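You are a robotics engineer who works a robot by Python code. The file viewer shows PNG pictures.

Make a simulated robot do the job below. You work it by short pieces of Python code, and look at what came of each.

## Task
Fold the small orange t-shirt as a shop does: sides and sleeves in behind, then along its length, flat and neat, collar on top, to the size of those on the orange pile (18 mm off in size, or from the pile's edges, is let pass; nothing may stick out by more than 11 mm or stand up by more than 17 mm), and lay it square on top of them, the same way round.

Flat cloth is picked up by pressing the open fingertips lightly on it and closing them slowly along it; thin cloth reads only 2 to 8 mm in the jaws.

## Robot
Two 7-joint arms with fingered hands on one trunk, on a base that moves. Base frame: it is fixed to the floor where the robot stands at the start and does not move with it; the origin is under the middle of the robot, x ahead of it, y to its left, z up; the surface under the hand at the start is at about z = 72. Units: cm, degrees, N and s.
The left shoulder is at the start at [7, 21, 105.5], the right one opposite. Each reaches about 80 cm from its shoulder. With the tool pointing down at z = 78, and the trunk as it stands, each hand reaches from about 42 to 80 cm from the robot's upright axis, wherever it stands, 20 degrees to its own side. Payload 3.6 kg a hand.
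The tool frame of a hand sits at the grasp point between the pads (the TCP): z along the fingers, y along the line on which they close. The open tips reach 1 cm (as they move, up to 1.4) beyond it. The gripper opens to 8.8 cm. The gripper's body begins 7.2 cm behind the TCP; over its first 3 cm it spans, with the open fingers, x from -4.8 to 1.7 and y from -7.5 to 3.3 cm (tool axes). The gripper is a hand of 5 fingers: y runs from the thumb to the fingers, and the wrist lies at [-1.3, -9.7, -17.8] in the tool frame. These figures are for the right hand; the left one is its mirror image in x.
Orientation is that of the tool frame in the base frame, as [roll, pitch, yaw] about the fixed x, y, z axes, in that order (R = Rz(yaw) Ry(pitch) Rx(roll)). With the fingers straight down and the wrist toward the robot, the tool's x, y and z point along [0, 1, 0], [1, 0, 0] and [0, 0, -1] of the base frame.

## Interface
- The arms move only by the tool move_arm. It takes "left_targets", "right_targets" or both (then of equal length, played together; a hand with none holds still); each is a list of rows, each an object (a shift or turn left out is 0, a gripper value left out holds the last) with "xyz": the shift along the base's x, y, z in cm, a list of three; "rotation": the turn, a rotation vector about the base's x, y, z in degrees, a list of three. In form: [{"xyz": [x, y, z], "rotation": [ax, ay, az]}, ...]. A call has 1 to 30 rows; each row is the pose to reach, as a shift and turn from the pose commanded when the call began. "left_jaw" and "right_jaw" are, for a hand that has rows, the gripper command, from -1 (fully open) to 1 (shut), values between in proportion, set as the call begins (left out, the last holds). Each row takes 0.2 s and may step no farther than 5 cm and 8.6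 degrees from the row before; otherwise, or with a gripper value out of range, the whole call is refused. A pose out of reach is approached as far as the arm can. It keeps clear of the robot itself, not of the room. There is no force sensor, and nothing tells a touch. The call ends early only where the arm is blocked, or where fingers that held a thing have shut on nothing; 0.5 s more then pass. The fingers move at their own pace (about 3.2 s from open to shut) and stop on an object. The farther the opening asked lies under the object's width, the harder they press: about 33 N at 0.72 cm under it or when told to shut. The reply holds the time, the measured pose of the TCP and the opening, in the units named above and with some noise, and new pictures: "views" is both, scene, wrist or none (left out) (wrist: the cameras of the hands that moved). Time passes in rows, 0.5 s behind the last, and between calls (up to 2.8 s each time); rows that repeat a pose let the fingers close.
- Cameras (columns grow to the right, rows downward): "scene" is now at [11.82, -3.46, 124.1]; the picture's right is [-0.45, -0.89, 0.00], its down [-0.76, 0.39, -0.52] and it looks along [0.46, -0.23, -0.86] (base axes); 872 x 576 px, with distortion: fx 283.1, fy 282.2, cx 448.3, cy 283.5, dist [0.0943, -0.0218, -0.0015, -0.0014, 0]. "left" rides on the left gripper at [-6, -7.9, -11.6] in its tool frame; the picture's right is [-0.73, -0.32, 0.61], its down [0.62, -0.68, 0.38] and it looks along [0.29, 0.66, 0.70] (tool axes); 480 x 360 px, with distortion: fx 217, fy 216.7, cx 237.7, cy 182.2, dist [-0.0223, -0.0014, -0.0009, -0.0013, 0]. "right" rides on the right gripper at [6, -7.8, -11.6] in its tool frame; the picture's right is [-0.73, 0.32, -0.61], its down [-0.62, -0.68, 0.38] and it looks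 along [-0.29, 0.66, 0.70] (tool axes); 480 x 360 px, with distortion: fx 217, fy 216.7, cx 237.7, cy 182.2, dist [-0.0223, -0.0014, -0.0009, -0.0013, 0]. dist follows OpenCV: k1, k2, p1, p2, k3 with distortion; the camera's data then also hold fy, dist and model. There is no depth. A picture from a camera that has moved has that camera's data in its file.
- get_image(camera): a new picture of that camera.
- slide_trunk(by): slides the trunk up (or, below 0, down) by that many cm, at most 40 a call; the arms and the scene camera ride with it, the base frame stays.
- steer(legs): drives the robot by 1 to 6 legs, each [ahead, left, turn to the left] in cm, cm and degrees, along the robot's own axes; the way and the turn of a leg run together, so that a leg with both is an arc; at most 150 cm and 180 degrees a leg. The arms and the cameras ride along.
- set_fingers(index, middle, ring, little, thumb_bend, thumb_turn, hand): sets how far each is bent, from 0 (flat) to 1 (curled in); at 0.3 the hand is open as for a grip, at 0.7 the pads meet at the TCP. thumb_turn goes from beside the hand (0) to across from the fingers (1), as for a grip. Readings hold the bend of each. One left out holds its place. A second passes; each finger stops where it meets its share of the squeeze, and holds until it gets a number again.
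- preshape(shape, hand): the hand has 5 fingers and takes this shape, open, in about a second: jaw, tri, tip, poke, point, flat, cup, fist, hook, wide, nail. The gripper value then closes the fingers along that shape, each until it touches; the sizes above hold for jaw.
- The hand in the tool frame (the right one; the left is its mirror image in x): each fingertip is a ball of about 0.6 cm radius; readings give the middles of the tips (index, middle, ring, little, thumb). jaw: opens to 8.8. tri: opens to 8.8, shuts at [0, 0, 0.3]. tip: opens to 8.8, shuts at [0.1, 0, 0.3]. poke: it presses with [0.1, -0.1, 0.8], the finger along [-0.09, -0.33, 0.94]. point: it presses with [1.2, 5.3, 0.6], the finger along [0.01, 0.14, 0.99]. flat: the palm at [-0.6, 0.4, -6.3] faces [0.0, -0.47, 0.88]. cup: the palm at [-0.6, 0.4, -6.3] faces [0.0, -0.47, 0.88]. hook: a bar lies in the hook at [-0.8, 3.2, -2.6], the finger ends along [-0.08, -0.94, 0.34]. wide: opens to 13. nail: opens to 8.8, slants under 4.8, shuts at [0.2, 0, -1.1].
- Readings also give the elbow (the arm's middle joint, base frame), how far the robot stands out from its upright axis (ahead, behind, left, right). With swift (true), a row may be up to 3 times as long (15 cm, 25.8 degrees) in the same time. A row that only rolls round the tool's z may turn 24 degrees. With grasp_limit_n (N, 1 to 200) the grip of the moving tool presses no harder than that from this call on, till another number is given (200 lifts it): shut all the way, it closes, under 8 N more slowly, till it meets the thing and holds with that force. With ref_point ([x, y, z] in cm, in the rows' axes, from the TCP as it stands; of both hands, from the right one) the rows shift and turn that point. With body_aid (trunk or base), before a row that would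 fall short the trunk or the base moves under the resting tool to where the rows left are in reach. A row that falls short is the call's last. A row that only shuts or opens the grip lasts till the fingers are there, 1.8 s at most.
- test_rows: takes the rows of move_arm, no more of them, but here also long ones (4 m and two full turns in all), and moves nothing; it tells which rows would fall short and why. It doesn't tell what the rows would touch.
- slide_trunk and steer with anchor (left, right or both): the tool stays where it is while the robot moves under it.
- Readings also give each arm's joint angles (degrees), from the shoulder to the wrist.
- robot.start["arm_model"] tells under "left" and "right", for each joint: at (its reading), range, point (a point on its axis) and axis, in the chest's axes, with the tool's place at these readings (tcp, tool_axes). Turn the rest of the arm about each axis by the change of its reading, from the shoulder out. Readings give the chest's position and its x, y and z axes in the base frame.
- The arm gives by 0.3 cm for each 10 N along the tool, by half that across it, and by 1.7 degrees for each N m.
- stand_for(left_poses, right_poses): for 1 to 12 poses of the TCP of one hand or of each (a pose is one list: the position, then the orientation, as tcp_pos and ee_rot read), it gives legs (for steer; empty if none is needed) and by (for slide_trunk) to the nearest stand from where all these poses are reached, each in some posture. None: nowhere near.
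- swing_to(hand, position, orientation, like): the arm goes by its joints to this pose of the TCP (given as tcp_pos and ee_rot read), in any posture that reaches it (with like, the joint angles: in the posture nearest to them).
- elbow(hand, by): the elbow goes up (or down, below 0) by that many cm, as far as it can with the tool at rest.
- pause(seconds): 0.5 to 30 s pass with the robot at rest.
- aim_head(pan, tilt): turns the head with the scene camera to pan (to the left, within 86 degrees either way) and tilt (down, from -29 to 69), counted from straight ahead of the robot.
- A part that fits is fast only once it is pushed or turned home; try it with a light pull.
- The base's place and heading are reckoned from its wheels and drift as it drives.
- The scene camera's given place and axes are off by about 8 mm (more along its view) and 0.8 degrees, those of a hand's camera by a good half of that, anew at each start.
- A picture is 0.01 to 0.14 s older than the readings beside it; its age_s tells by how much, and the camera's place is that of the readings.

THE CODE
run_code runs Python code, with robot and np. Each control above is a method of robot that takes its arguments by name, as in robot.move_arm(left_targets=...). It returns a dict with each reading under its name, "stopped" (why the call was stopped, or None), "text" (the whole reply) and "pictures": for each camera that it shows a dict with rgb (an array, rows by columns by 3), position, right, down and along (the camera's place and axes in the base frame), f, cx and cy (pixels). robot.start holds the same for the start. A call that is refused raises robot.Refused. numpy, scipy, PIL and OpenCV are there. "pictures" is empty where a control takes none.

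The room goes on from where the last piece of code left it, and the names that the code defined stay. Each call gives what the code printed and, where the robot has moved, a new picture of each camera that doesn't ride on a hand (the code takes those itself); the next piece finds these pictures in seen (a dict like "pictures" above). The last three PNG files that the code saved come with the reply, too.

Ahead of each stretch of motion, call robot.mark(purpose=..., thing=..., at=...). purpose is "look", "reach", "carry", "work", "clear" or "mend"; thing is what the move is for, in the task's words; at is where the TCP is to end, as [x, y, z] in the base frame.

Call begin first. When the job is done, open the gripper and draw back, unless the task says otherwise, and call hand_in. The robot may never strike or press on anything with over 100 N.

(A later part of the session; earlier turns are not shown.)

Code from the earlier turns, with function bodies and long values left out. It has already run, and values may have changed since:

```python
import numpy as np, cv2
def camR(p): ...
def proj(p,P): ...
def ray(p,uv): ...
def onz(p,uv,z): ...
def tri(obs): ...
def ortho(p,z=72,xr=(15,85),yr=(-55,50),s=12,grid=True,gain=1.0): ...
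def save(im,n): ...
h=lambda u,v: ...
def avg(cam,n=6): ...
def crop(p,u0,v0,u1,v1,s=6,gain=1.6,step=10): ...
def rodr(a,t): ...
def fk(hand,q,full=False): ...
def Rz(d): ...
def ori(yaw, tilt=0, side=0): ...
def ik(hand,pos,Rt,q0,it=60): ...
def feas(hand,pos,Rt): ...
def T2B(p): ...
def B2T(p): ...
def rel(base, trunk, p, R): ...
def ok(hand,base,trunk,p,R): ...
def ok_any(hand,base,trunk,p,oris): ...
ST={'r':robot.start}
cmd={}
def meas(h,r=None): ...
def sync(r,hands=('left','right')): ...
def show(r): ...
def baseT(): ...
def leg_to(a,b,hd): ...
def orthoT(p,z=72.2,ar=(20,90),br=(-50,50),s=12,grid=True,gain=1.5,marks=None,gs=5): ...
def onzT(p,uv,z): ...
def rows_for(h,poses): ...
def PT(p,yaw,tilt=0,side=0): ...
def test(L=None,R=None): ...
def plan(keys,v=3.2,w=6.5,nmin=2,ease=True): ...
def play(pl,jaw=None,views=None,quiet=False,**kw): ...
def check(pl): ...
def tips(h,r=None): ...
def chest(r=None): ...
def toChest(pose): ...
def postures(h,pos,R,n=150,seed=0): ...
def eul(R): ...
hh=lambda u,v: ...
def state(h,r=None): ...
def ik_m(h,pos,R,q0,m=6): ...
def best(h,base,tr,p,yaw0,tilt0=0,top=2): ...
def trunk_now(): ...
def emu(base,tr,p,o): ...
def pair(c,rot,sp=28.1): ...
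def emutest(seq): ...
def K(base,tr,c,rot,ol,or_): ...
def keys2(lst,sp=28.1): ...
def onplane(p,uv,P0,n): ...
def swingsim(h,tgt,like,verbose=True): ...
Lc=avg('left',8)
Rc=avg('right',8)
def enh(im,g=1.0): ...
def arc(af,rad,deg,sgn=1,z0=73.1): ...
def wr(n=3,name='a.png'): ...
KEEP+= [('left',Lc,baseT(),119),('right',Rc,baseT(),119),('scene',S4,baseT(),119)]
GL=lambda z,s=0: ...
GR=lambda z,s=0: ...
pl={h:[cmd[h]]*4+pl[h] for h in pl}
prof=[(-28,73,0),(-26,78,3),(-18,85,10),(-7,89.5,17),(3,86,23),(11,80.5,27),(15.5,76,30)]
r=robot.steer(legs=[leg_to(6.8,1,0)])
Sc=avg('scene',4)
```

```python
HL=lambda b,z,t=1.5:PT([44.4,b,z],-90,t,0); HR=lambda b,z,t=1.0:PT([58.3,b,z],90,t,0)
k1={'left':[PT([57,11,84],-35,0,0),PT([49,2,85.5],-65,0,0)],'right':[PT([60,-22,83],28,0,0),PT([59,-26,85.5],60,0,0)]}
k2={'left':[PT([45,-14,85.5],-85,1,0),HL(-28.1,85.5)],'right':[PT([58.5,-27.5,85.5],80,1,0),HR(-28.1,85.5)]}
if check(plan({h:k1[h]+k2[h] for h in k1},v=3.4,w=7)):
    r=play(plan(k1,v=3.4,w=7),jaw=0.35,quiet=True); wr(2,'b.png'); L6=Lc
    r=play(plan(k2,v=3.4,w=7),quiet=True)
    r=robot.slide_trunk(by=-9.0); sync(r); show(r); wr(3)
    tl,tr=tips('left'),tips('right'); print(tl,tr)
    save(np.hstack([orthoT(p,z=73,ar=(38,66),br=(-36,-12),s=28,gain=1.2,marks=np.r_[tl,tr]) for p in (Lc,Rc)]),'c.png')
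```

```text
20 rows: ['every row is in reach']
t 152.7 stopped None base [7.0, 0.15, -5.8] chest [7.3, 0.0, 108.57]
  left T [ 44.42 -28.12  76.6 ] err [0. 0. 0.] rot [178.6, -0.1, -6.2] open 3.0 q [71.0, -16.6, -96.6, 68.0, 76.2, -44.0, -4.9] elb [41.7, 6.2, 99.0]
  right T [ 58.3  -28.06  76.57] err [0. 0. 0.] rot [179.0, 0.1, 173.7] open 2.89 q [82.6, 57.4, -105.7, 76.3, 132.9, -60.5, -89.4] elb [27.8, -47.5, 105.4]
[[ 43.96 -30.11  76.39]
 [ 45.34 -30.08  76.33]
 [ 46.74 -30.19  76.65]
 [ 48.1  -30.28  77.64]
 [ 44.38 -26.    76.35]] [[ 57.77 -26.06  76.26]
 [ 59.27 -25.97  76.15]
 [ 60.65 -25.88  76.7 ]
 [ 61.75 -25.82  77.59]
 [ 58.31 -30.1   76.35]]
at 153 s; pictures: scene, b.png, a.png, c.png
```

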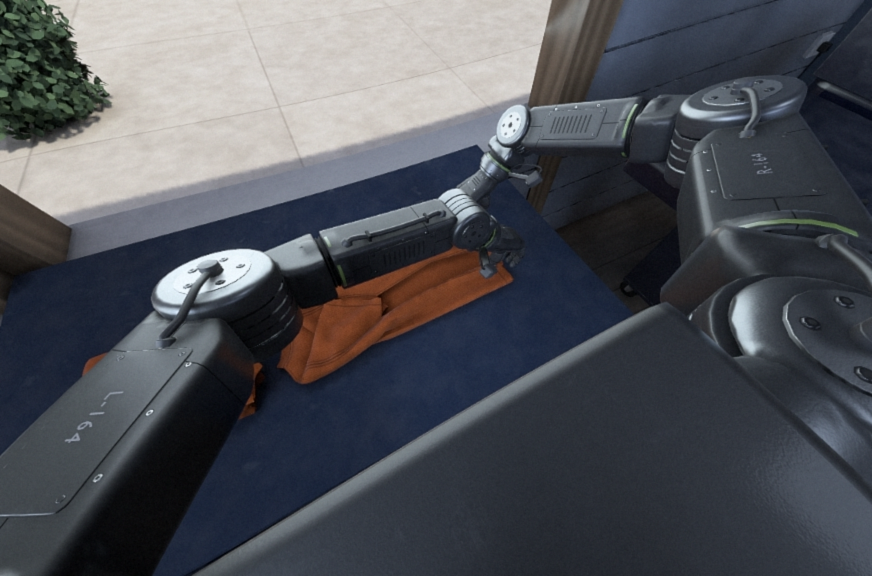

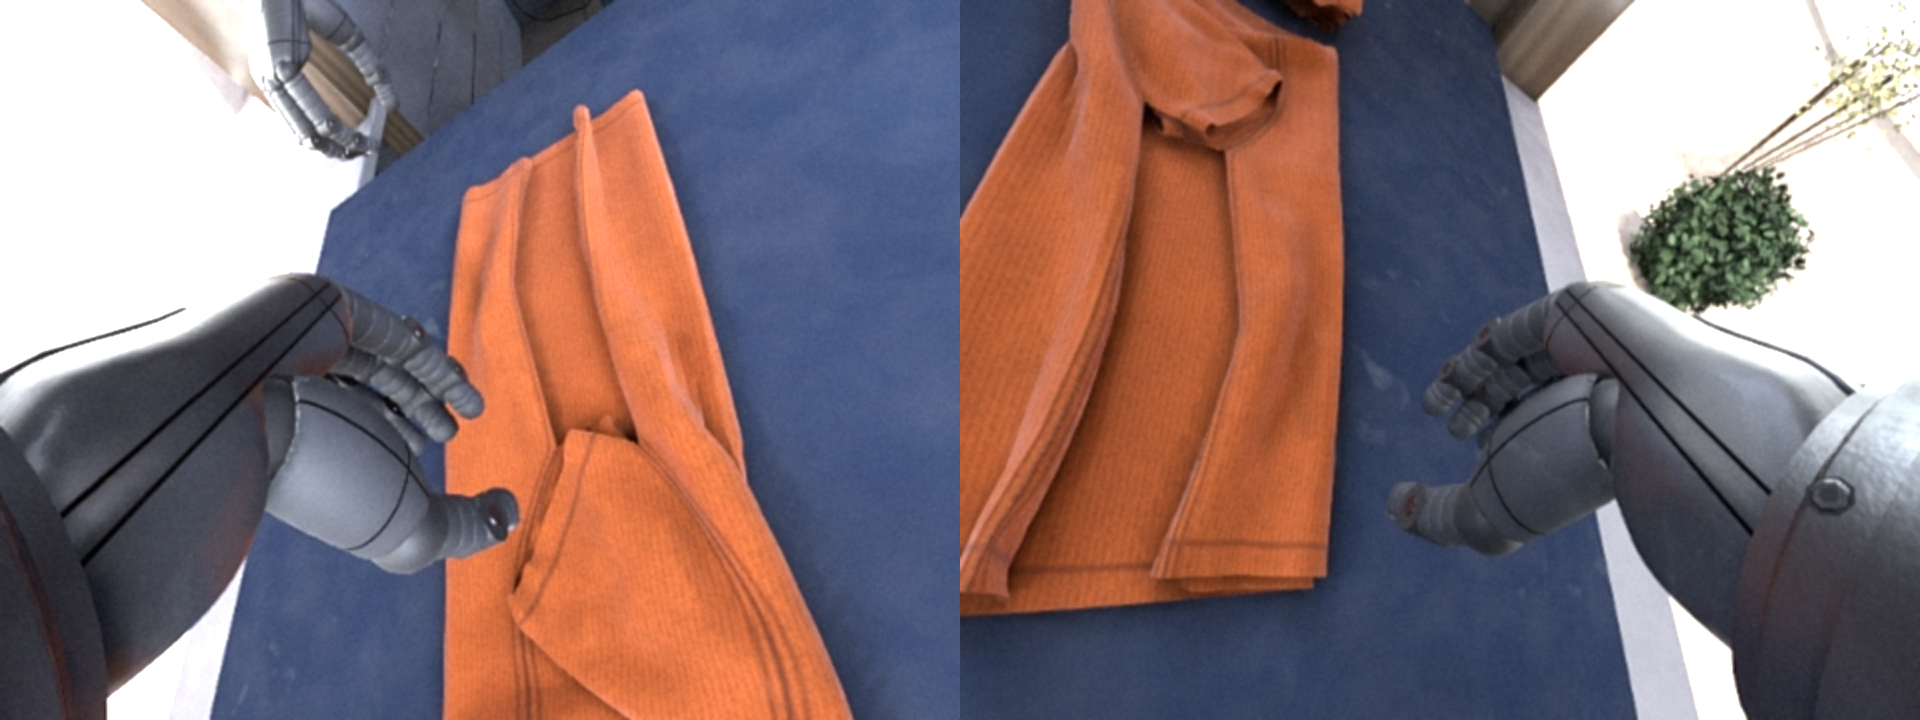

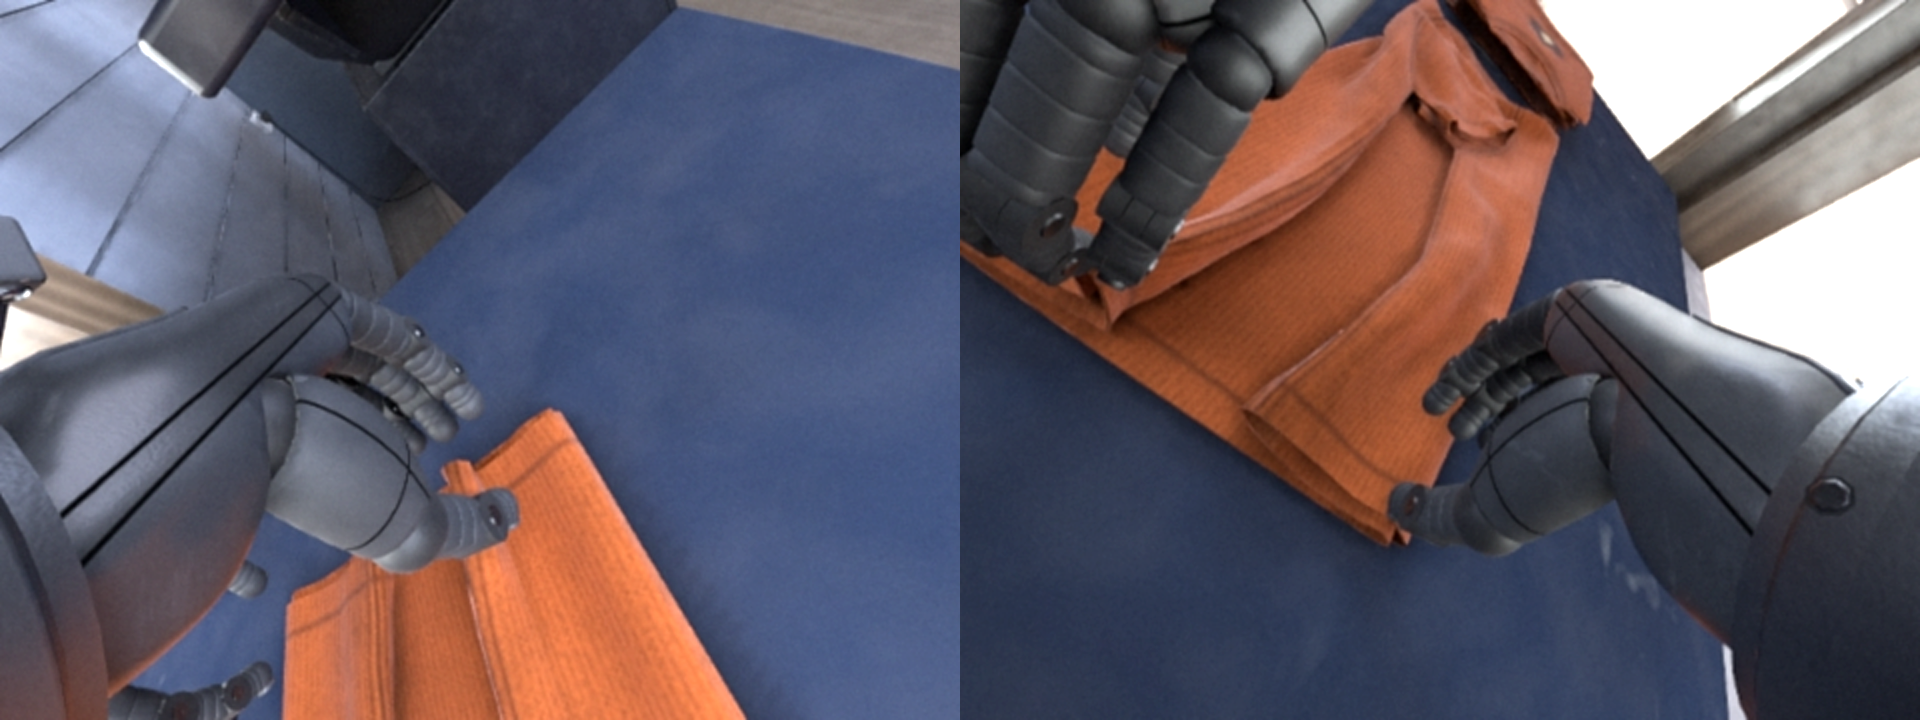

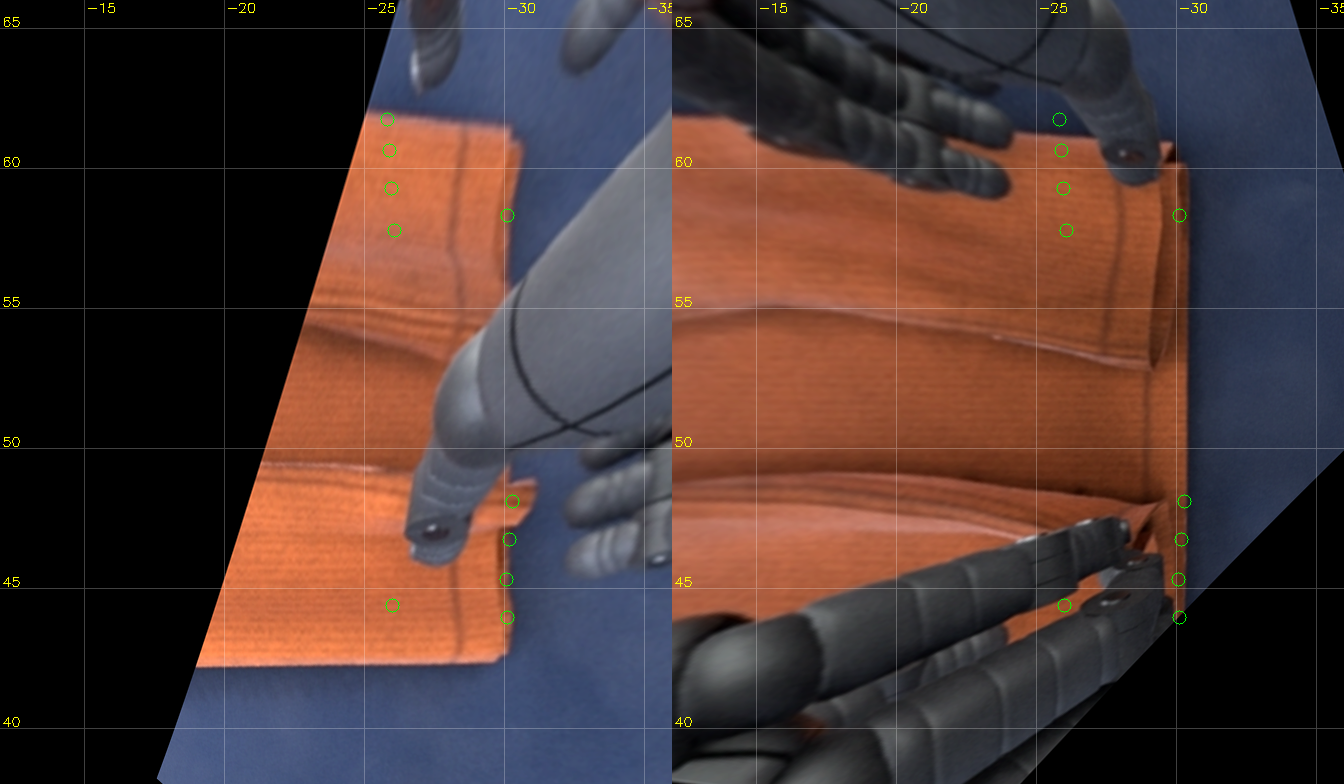

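```python
r=play(plan({'left':[HL(-27.3,74.5),HL(-27.3,73.1)],'right':[HR(-27.3,74.5),HR(-27.3,73.1)]},v=1.0),quiet=True); print(state('left'),'\n',state('right'))
zz={h:float(np.clip(ST['r'][h+'_tcp_pos'][2]-0.27,72.8,73.1)) for h in ('left','right')}; print(zz)
sft=[0.2,0.45,0.7,0.9,1.1,1.2,1.2,1.2]
r=play({'left':[HL(-27.3+s,zz['left']) for s in sft],'right':[HR(-27.3+s,zz['right']) for s in sft]},jaw=1.0,grasp_limit_n=9); print(state('left'),'\n',state('right')); print(r['left_fingertips'],r['right_fingertips'])
wr(2)
```

```text
dz 0.24 tipz [73.13 73.08 73.41 73.08] bend [0.57, 0.57, 0.57, 0.57, 0.57, 1.0] rot [178.4, -0.2, -6.2] 
 dz 0.23 tipz [73.02 73.1  73.46 73.12] bend [0.57, 0.57, 0.57, 0.57, 0.56, 1.0] rot [179.1, 0.2, 173.7]
{'left': 73.07000000000001, 'right': 73.06}
t 156.9 stopped None base [7.0, 0.15, -5.8] chest [7.15, 0.08, 108.4]
  left T [ 44.34 -26.18  73.41] err [-0.07 -0.08  0.34] rot [178.3, 0.0, -6.3] open 0.0 q [62.6, -12.8, -92.1, 69.8, 68.7, -46.4, -8.4] elb [41.0, 8.2, 94.9]
  right T [ 58.26 -26.08  73.25] err [-0.03  0.02  0.19] rot [179.0, 0.2, 173.7] open 0.14 q [78.4, 54.1, -105.3, 74.7, 132.7, -56.6, -90.2] elb [29.0, -46.5, 103.6]
dz 0.34 tipz [73.03 72.96 73.43 73.01] bend [0.68, 0.7, 0.72, 0.72, 0.32, 1.0] rot [178.3, 0.0, -6.3] 
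 dz 0.19 tipz [72.98 73.02 73.2  72.97] bend [0.71, 0.72, 0.72, 0.72, 0.64, 1.0] rot [179.0, 0.2, 173.7]
[[-0.57, 0.57, 0.4], [0.96, 0.29, 0.46], [2.3, -0.09, -0.02], [3.42, 0.0, -1.0], [-0.02, -0.58, 0.38]] [[0.51, 0.08, 0.27], [-0.88, 0.01, 0.23], [-2.26, -0.08, 0.06], [-3.46, -0.05, -1.01], [0.06, -1.13, 0.26]]
at 157 s; pictures: scene, a.png
```

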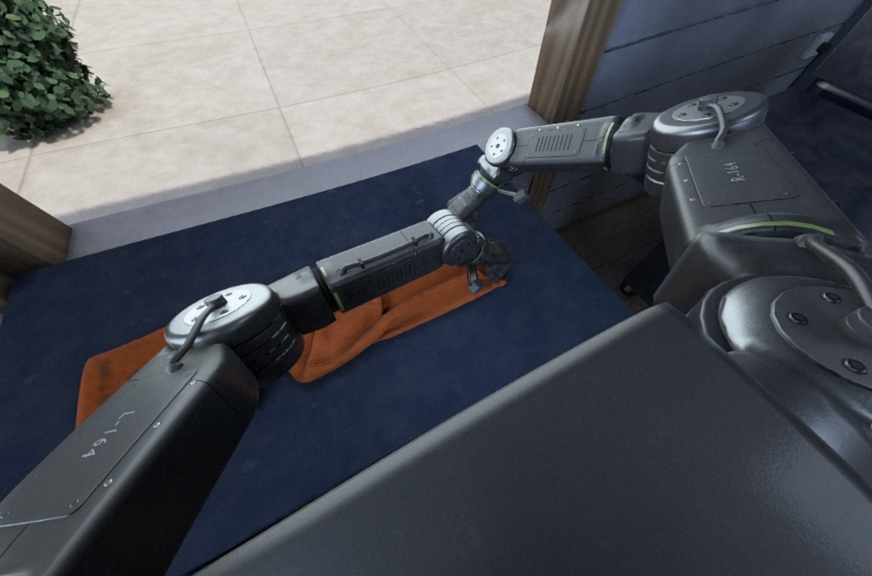

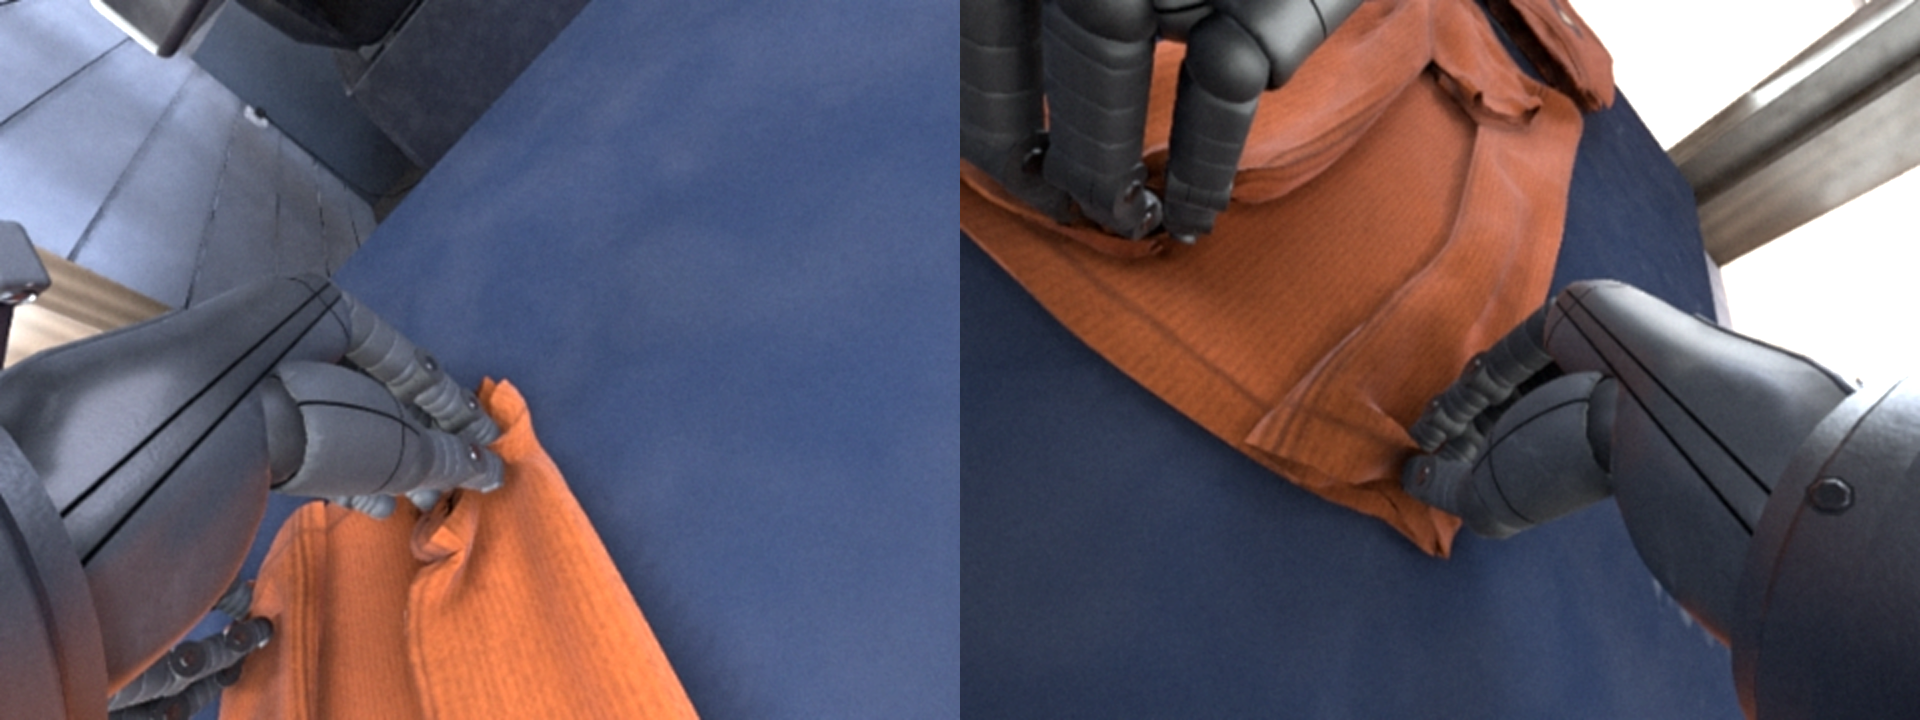

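```python
robot.mark(purpose='work',thing='fold the small orange t-shirt along its length',at=T2B([44,14.5,76]).tolist())
def HK(lst): return {'left':[PT([44.4+da,b,z],-90,t,0) for b,z,t,da in lst],'right':[PT([58.3+da,b,z],90,-0.7*t,0) for b,z,t,da in lst]}
pl=plan(HK([(-25.7,75.5,2,0),(-24,79,4,0)]),v=1.2,w=5)
if check(pl):
    r=play(pl); wr(2); print(r['left_fingertips'],r['right_fingertips'])
```

```text
8 rows: ['every row is in reach']
t 158.9 stopped None base [7.0, 0.15, -5.8] chest [7.32, 0.03, 108.39]
  left T [ 44.4  -24.    78.89] err [ 0.   -0.   -0.11] rot [176.0, 0.3, -6.3] open 0.0 q [66.9, -6.2, -88.1, 82.6, 68.6, -50.2, -2.9] elb [43.2, 11.4, 96.6]
  right T [ 58.29 -24.04  78.9 ] err [-0.01 -0.04 -0.1 ] rot [-177.5, -0.2, 173.7] open 0.1 q [89.0, 55.4, -109.0, 84.1, 127.4, -57.6, -77.4] elb [28.9, -47.0, 107.1]
[[-0.57, 0.57, 0.4], [0.96, 0.29, 0.46], [2.3, -0.09, -0.02], [3.42, 0.0, -1.0], [-0.03, -0.54, 0.37]] [[0.38, 0.03, 0.26], [-0.88, 0.01, 0.23], [-2.26, -0.08, 0.06], [-3.46, -0.05, -1.01], [0.02, -1.02, 0.01]]
at 159 s; pictures: scene, a.png
```

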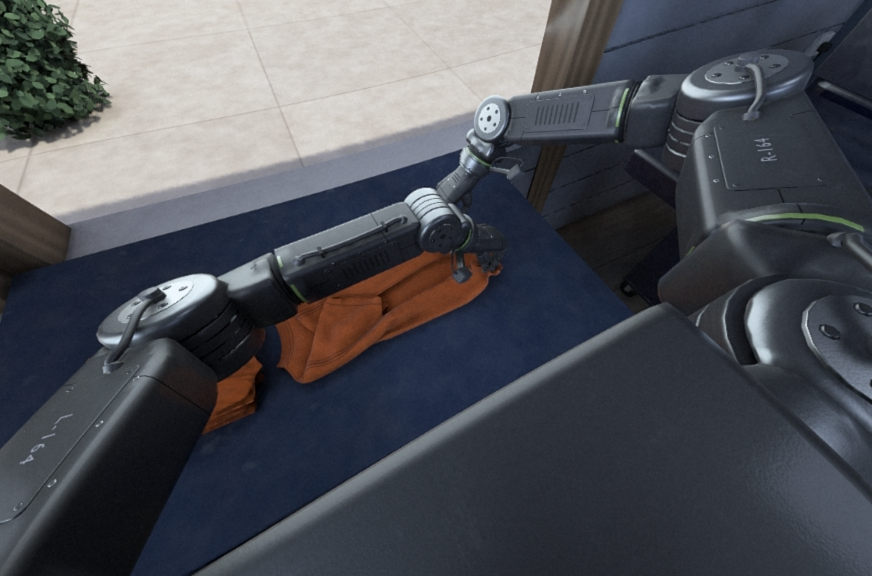

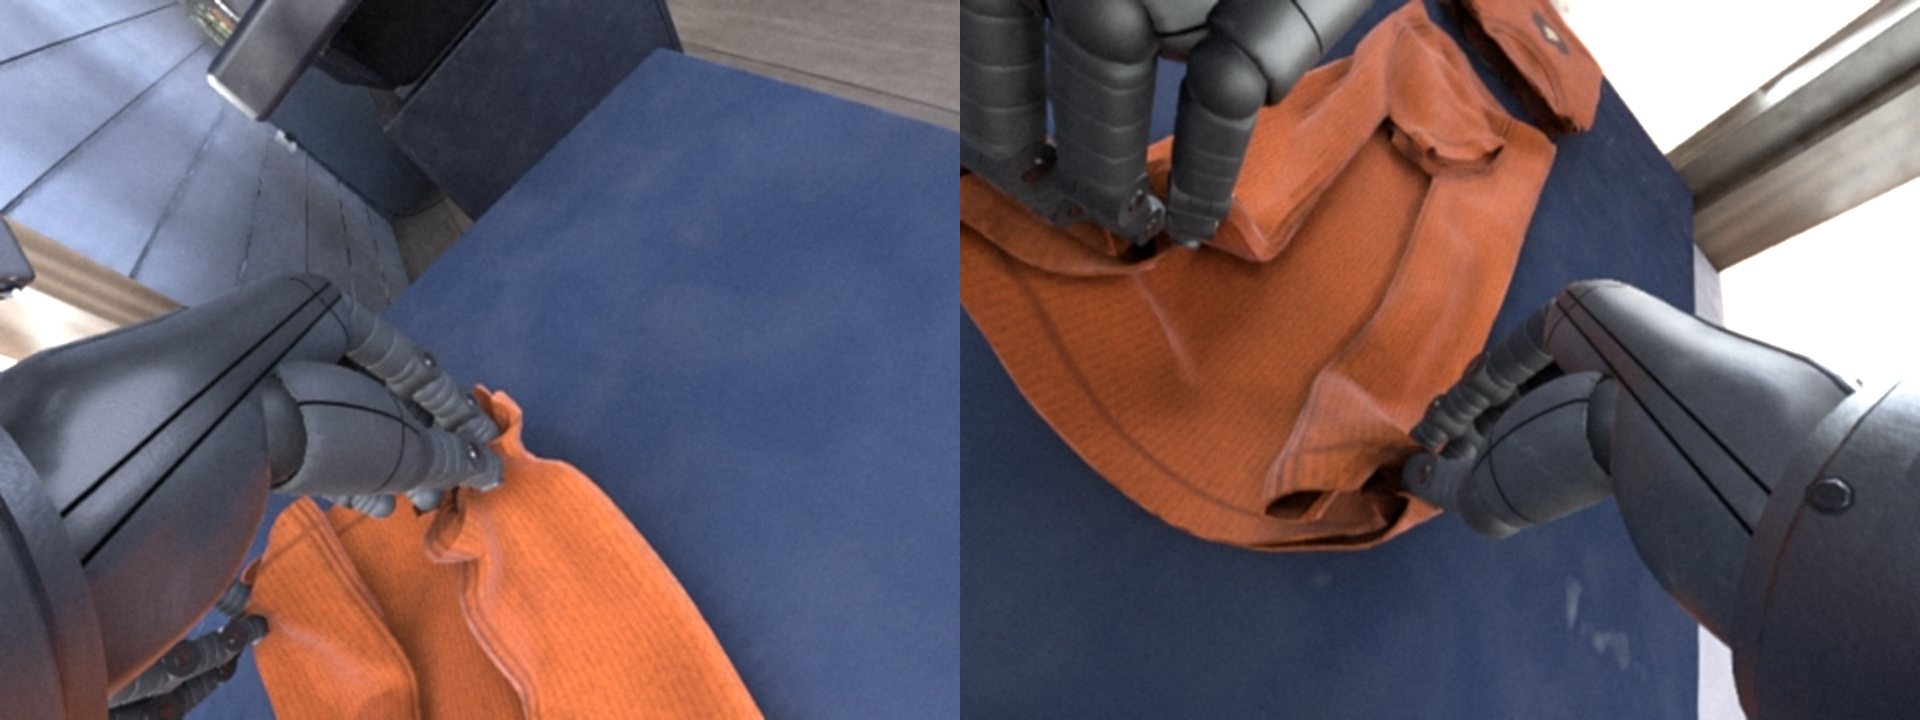

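```python
def HK(lst): return {'left':[PT([51.35+da-sp/2,b,z],-90,t,0) for b,z,t,da,sp in lst],'right':[PT([51.35+da+sp/2,b,z],90,-0.7*t,0) for b,z,t,da,sp in lst]}
pl=plan(HK([(-17,85.5,10,0,15.2),(-7,89,17,-0.1,15.6),(1,87,22,-0.3,15.6)]),v=1.9,w=5)
if check(pl):
    r=play(pl); wr(2); Sc=avg('scene',2); save(crop(Sc,230,200,500,420,s=4,gain=1.8,step=20),'b.png')
```

```text
17 rows: ['every row is in reach']
t 164.1 stopped None base [7.0, 0.15, -5.8] chest [7.35, 0.27, 108.36]
  left T [43.19  0.97 86.92] err [-0.06 -0.03 -0.08] rot [158.0, 0.2, -6.4] open 0.0 q [60.0, 49.3, -73.7, 126.7, 93.0, -40.0, -26.4] elb [37.8, 39.7, 98.0]
  right T [58.83  1.   87.01] err [-0.02  0.    0.01] rot [-164.9, -0.1, 173.7] open 0.1 q [103.1, 18.6, -112.1, 83.5, 117.6, -55.4, -34.8] elb [40.3, -31.6, 114.1]
at 164 s; pictures: scene, a.png, b.png
```

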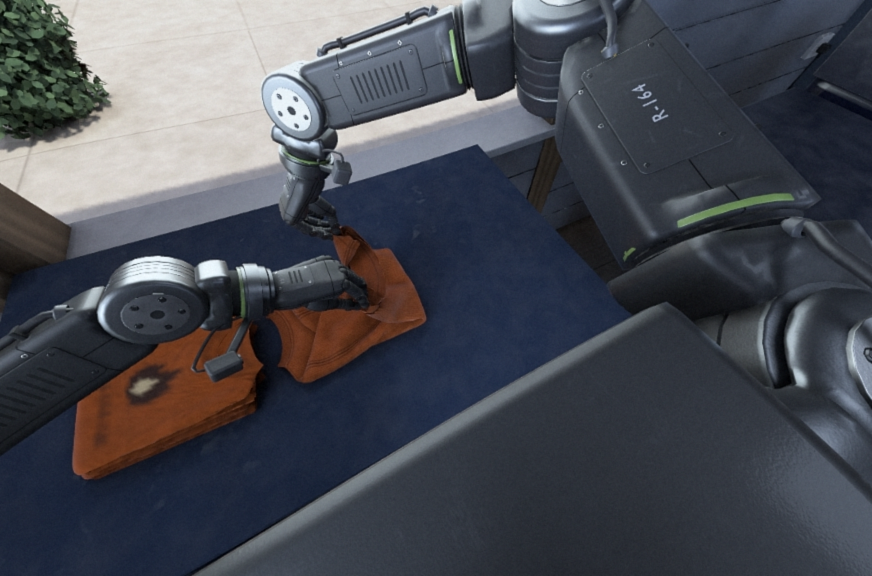

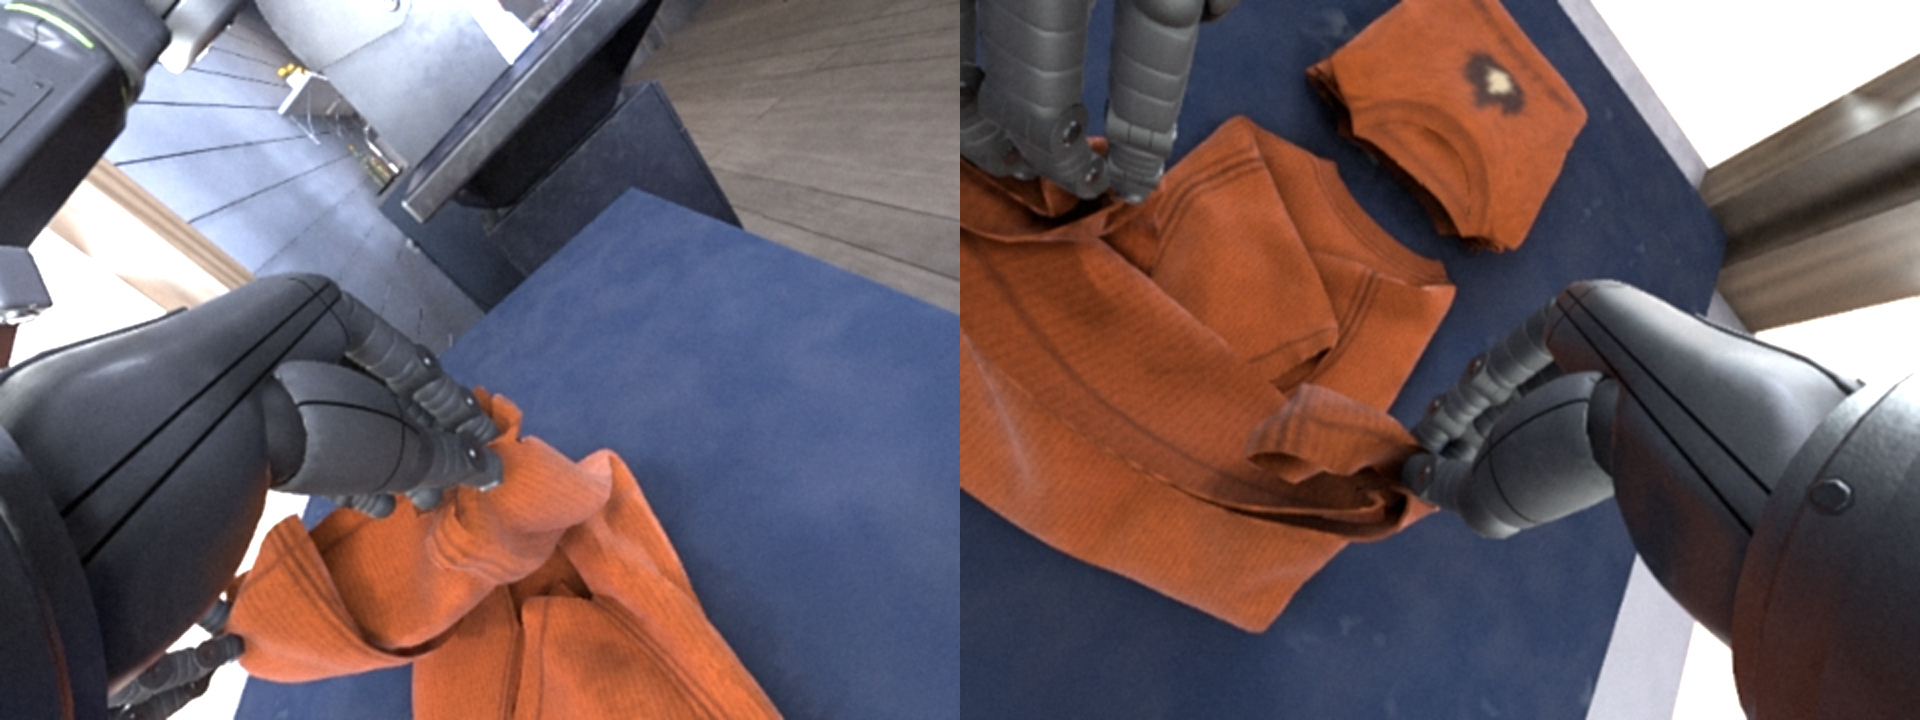

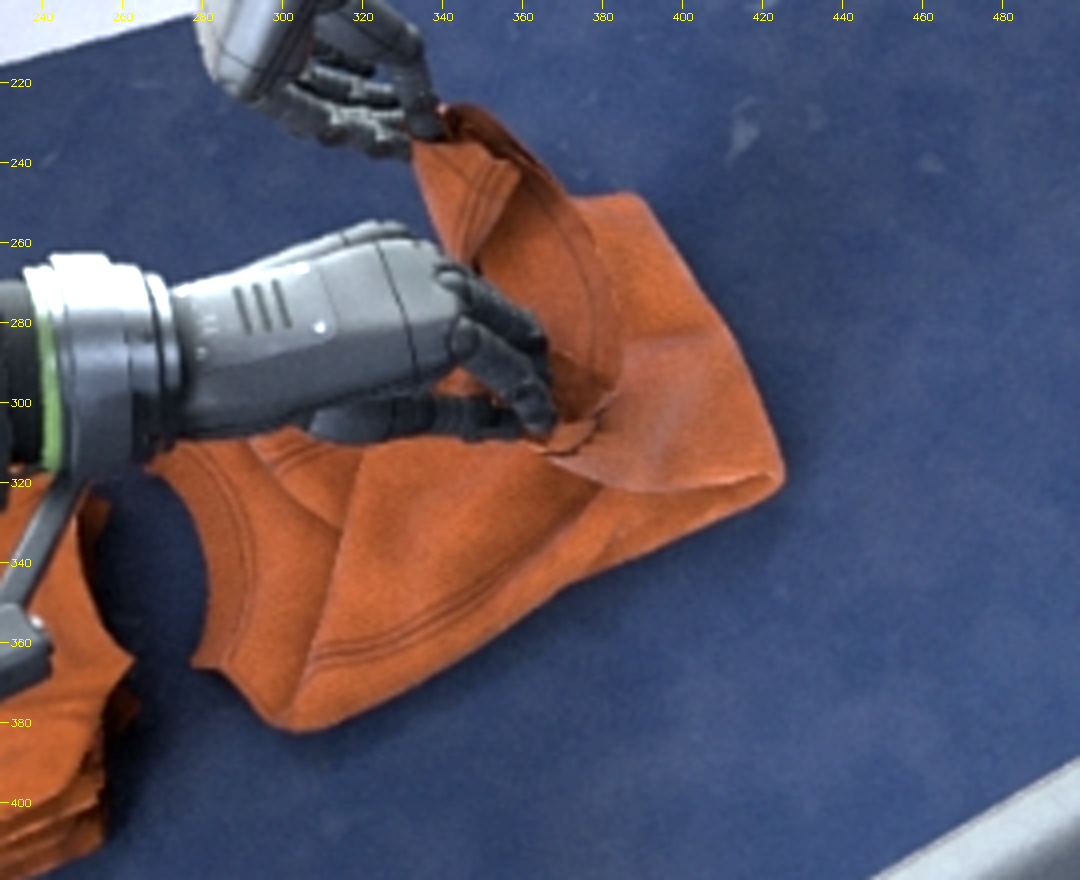

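```python
pl=plan(HK([(7.5,82.5,26,-0.5,15.6),(12.5,77.3,30,-0.7,15.4)]),v=1.5,w=5)
if check(pl):
    r=play(pl); wr(2); Sc=avg('scene',3); save(enh(orthoT(Sc,z=73.2,ar=(34,70),br=(-16,30),s=24,gain=1.6)),'b.png')
```

```text
13 rows: ['every row is in reach']
t 167.2 stopped None base [7.0, 0.15, -5.8] chest [7.34, 0.38, 108.35]
  left T [42.88 12.55 77.23] err [-0.06  0.06 -0.07] rot [150.0, 0.0, -6.4] open 0.0 q [33.8, 64.7, -63.3, 114.7, 129.3, -41.0, -84.2] elb [28.5, 45.9, 96.2]
  right T [58.39 12.48 77.27] err [ 0.04 -0.02 -0.03] rot [-159.2, 0.1, 173.6] open 0.1 q [86.4, -5.4, -107.9, 58.0, 104.6, -58.8, -30.0] elb [42.4, -18.9, 105.6]
at 168 s; pictures: scene, a.png, b.png
```

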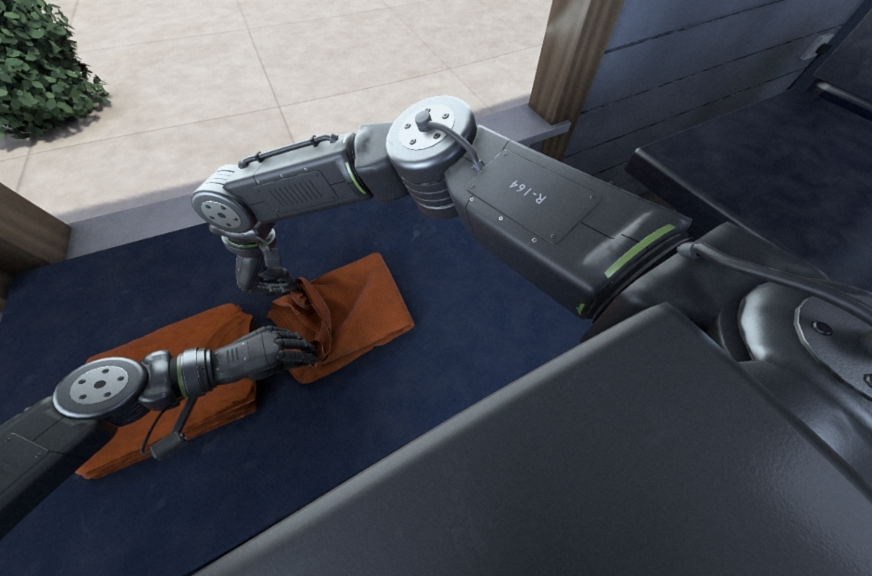

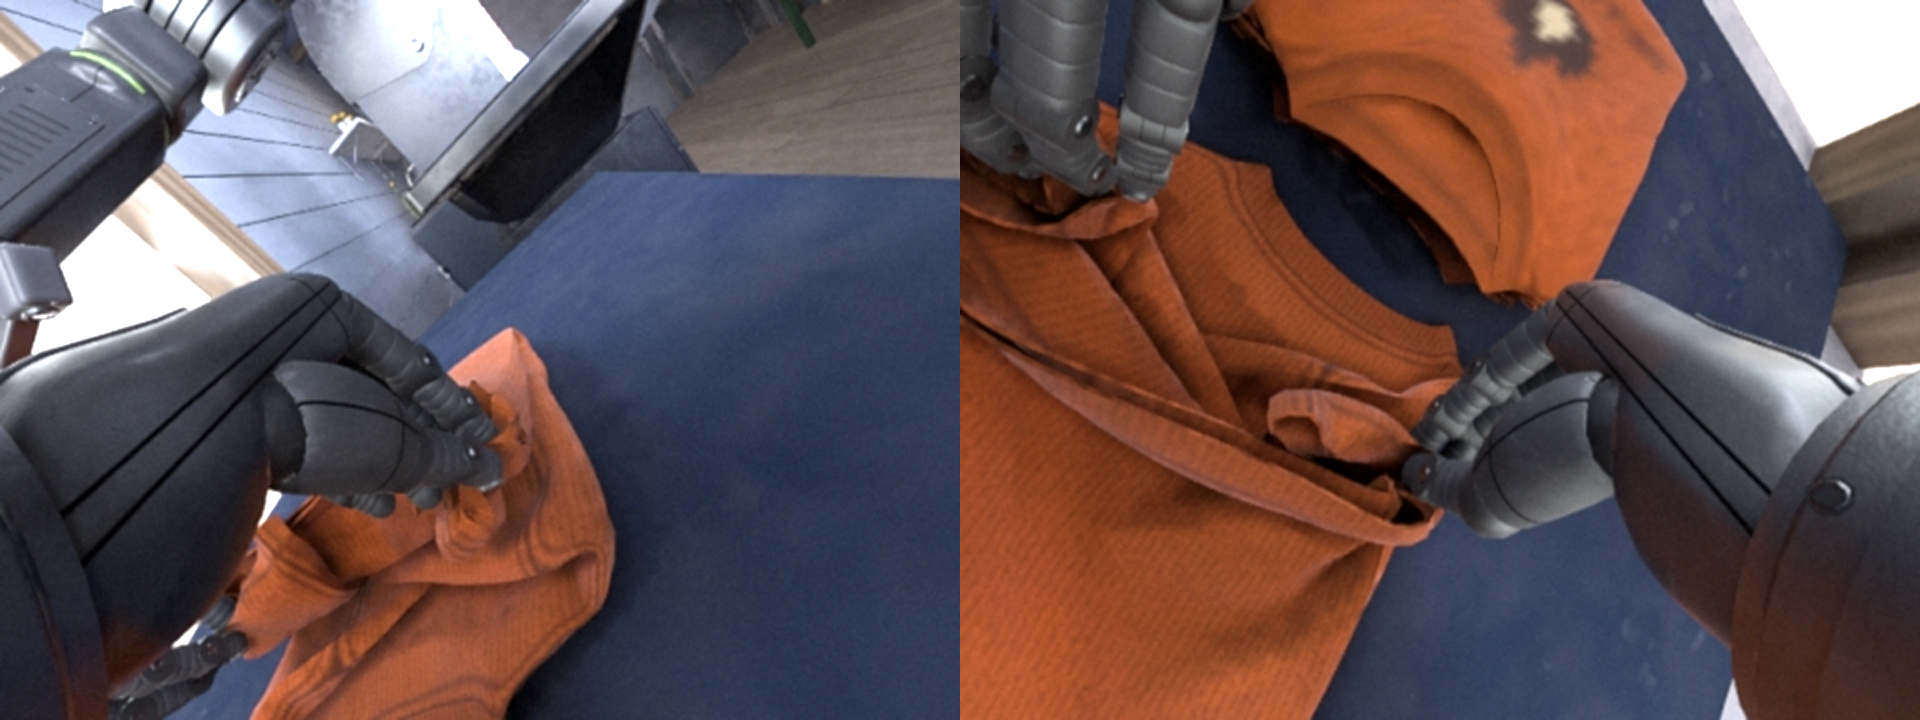

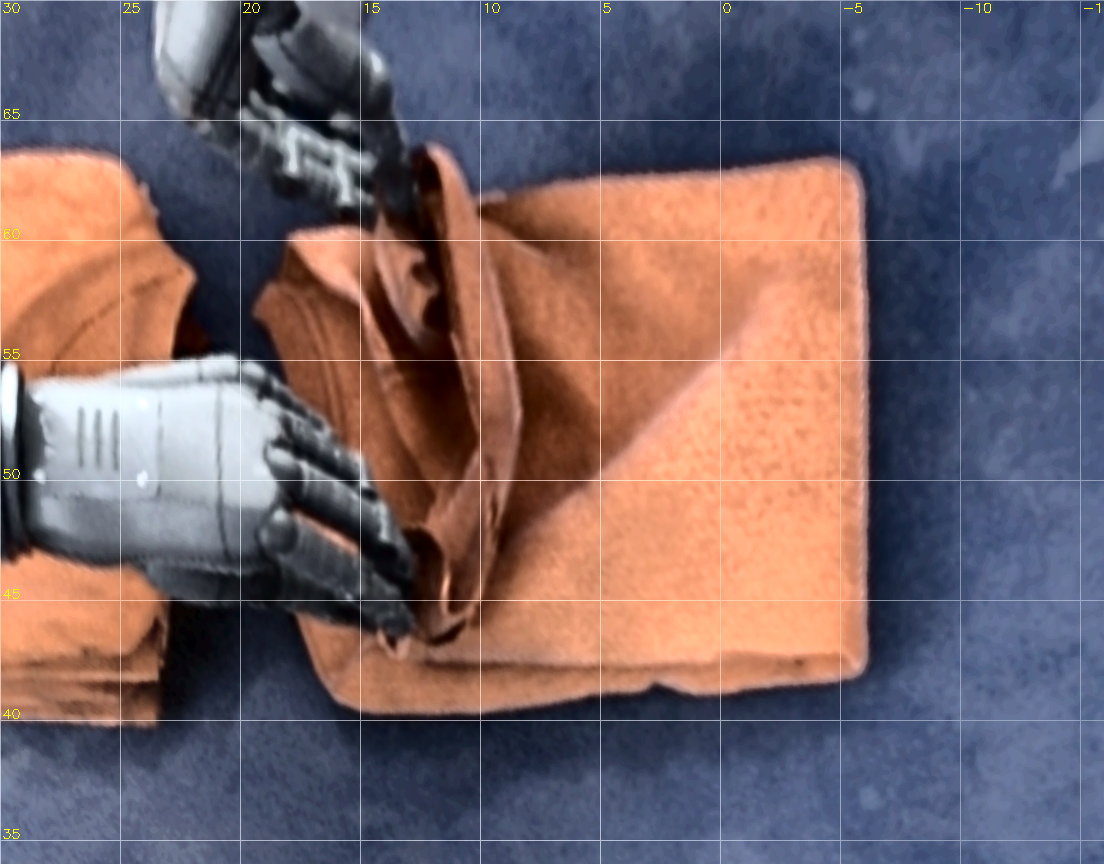

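```python
pl=plan(HK([(13.6,75.9,33,-0.9,15.0)]),v=0.7,w=4)
if check(pl):
    r=play(pl,quiet=True)
    robot.mark(purpose='clear',thing='the hem of the small orange t-shirt',at=T2B([43,15,80]).tolist())
    pl=plan(HK([(15.5,77.6,26,-0.9,15.0),(15,80.5,10,-0.6,15.0)]),v=1.0,w=4); pl={h:[cmd[h]]*3+pl[h] for h in pl}
    if check(pl):
        r=play(pl,jaw=0.35); wr(2); Sc=avg('scene',3); save(enh(orthoT(Sc,z=73.8,ar=(34,70),br=(-16,30),s=24,gain=1.6)),'b.png')
```

```text
5 rows: ['every row is in reach']
12 rows: ['every row is in reach']
t 173.1 stopped None base [7.0, 0.15, -5.8] chest [7.34, 0.37, 108.48]
  left T [43.24 15.05 80.39] err [-0.    0.05 -0.11] rot [169.6, 0.0, -6.3] open 2.77 q [48.8, 67.4, -67.7, 124.0, 103.2, -49.2, -50.6] elb [30.4, 46.4, 99.9]
  right T [58.22 15.04 80.47] err [-0.02  0.04 -0.03] rot [-172.9, -0.1, 173.8] open 2.76 q [76.3, 1.0, -86.0, 64.8, 90.5, -61.0, -30.2] elb [41.8, -22.1, 101.4]
at 173 s; pictures: scene, a.png, b.png
```

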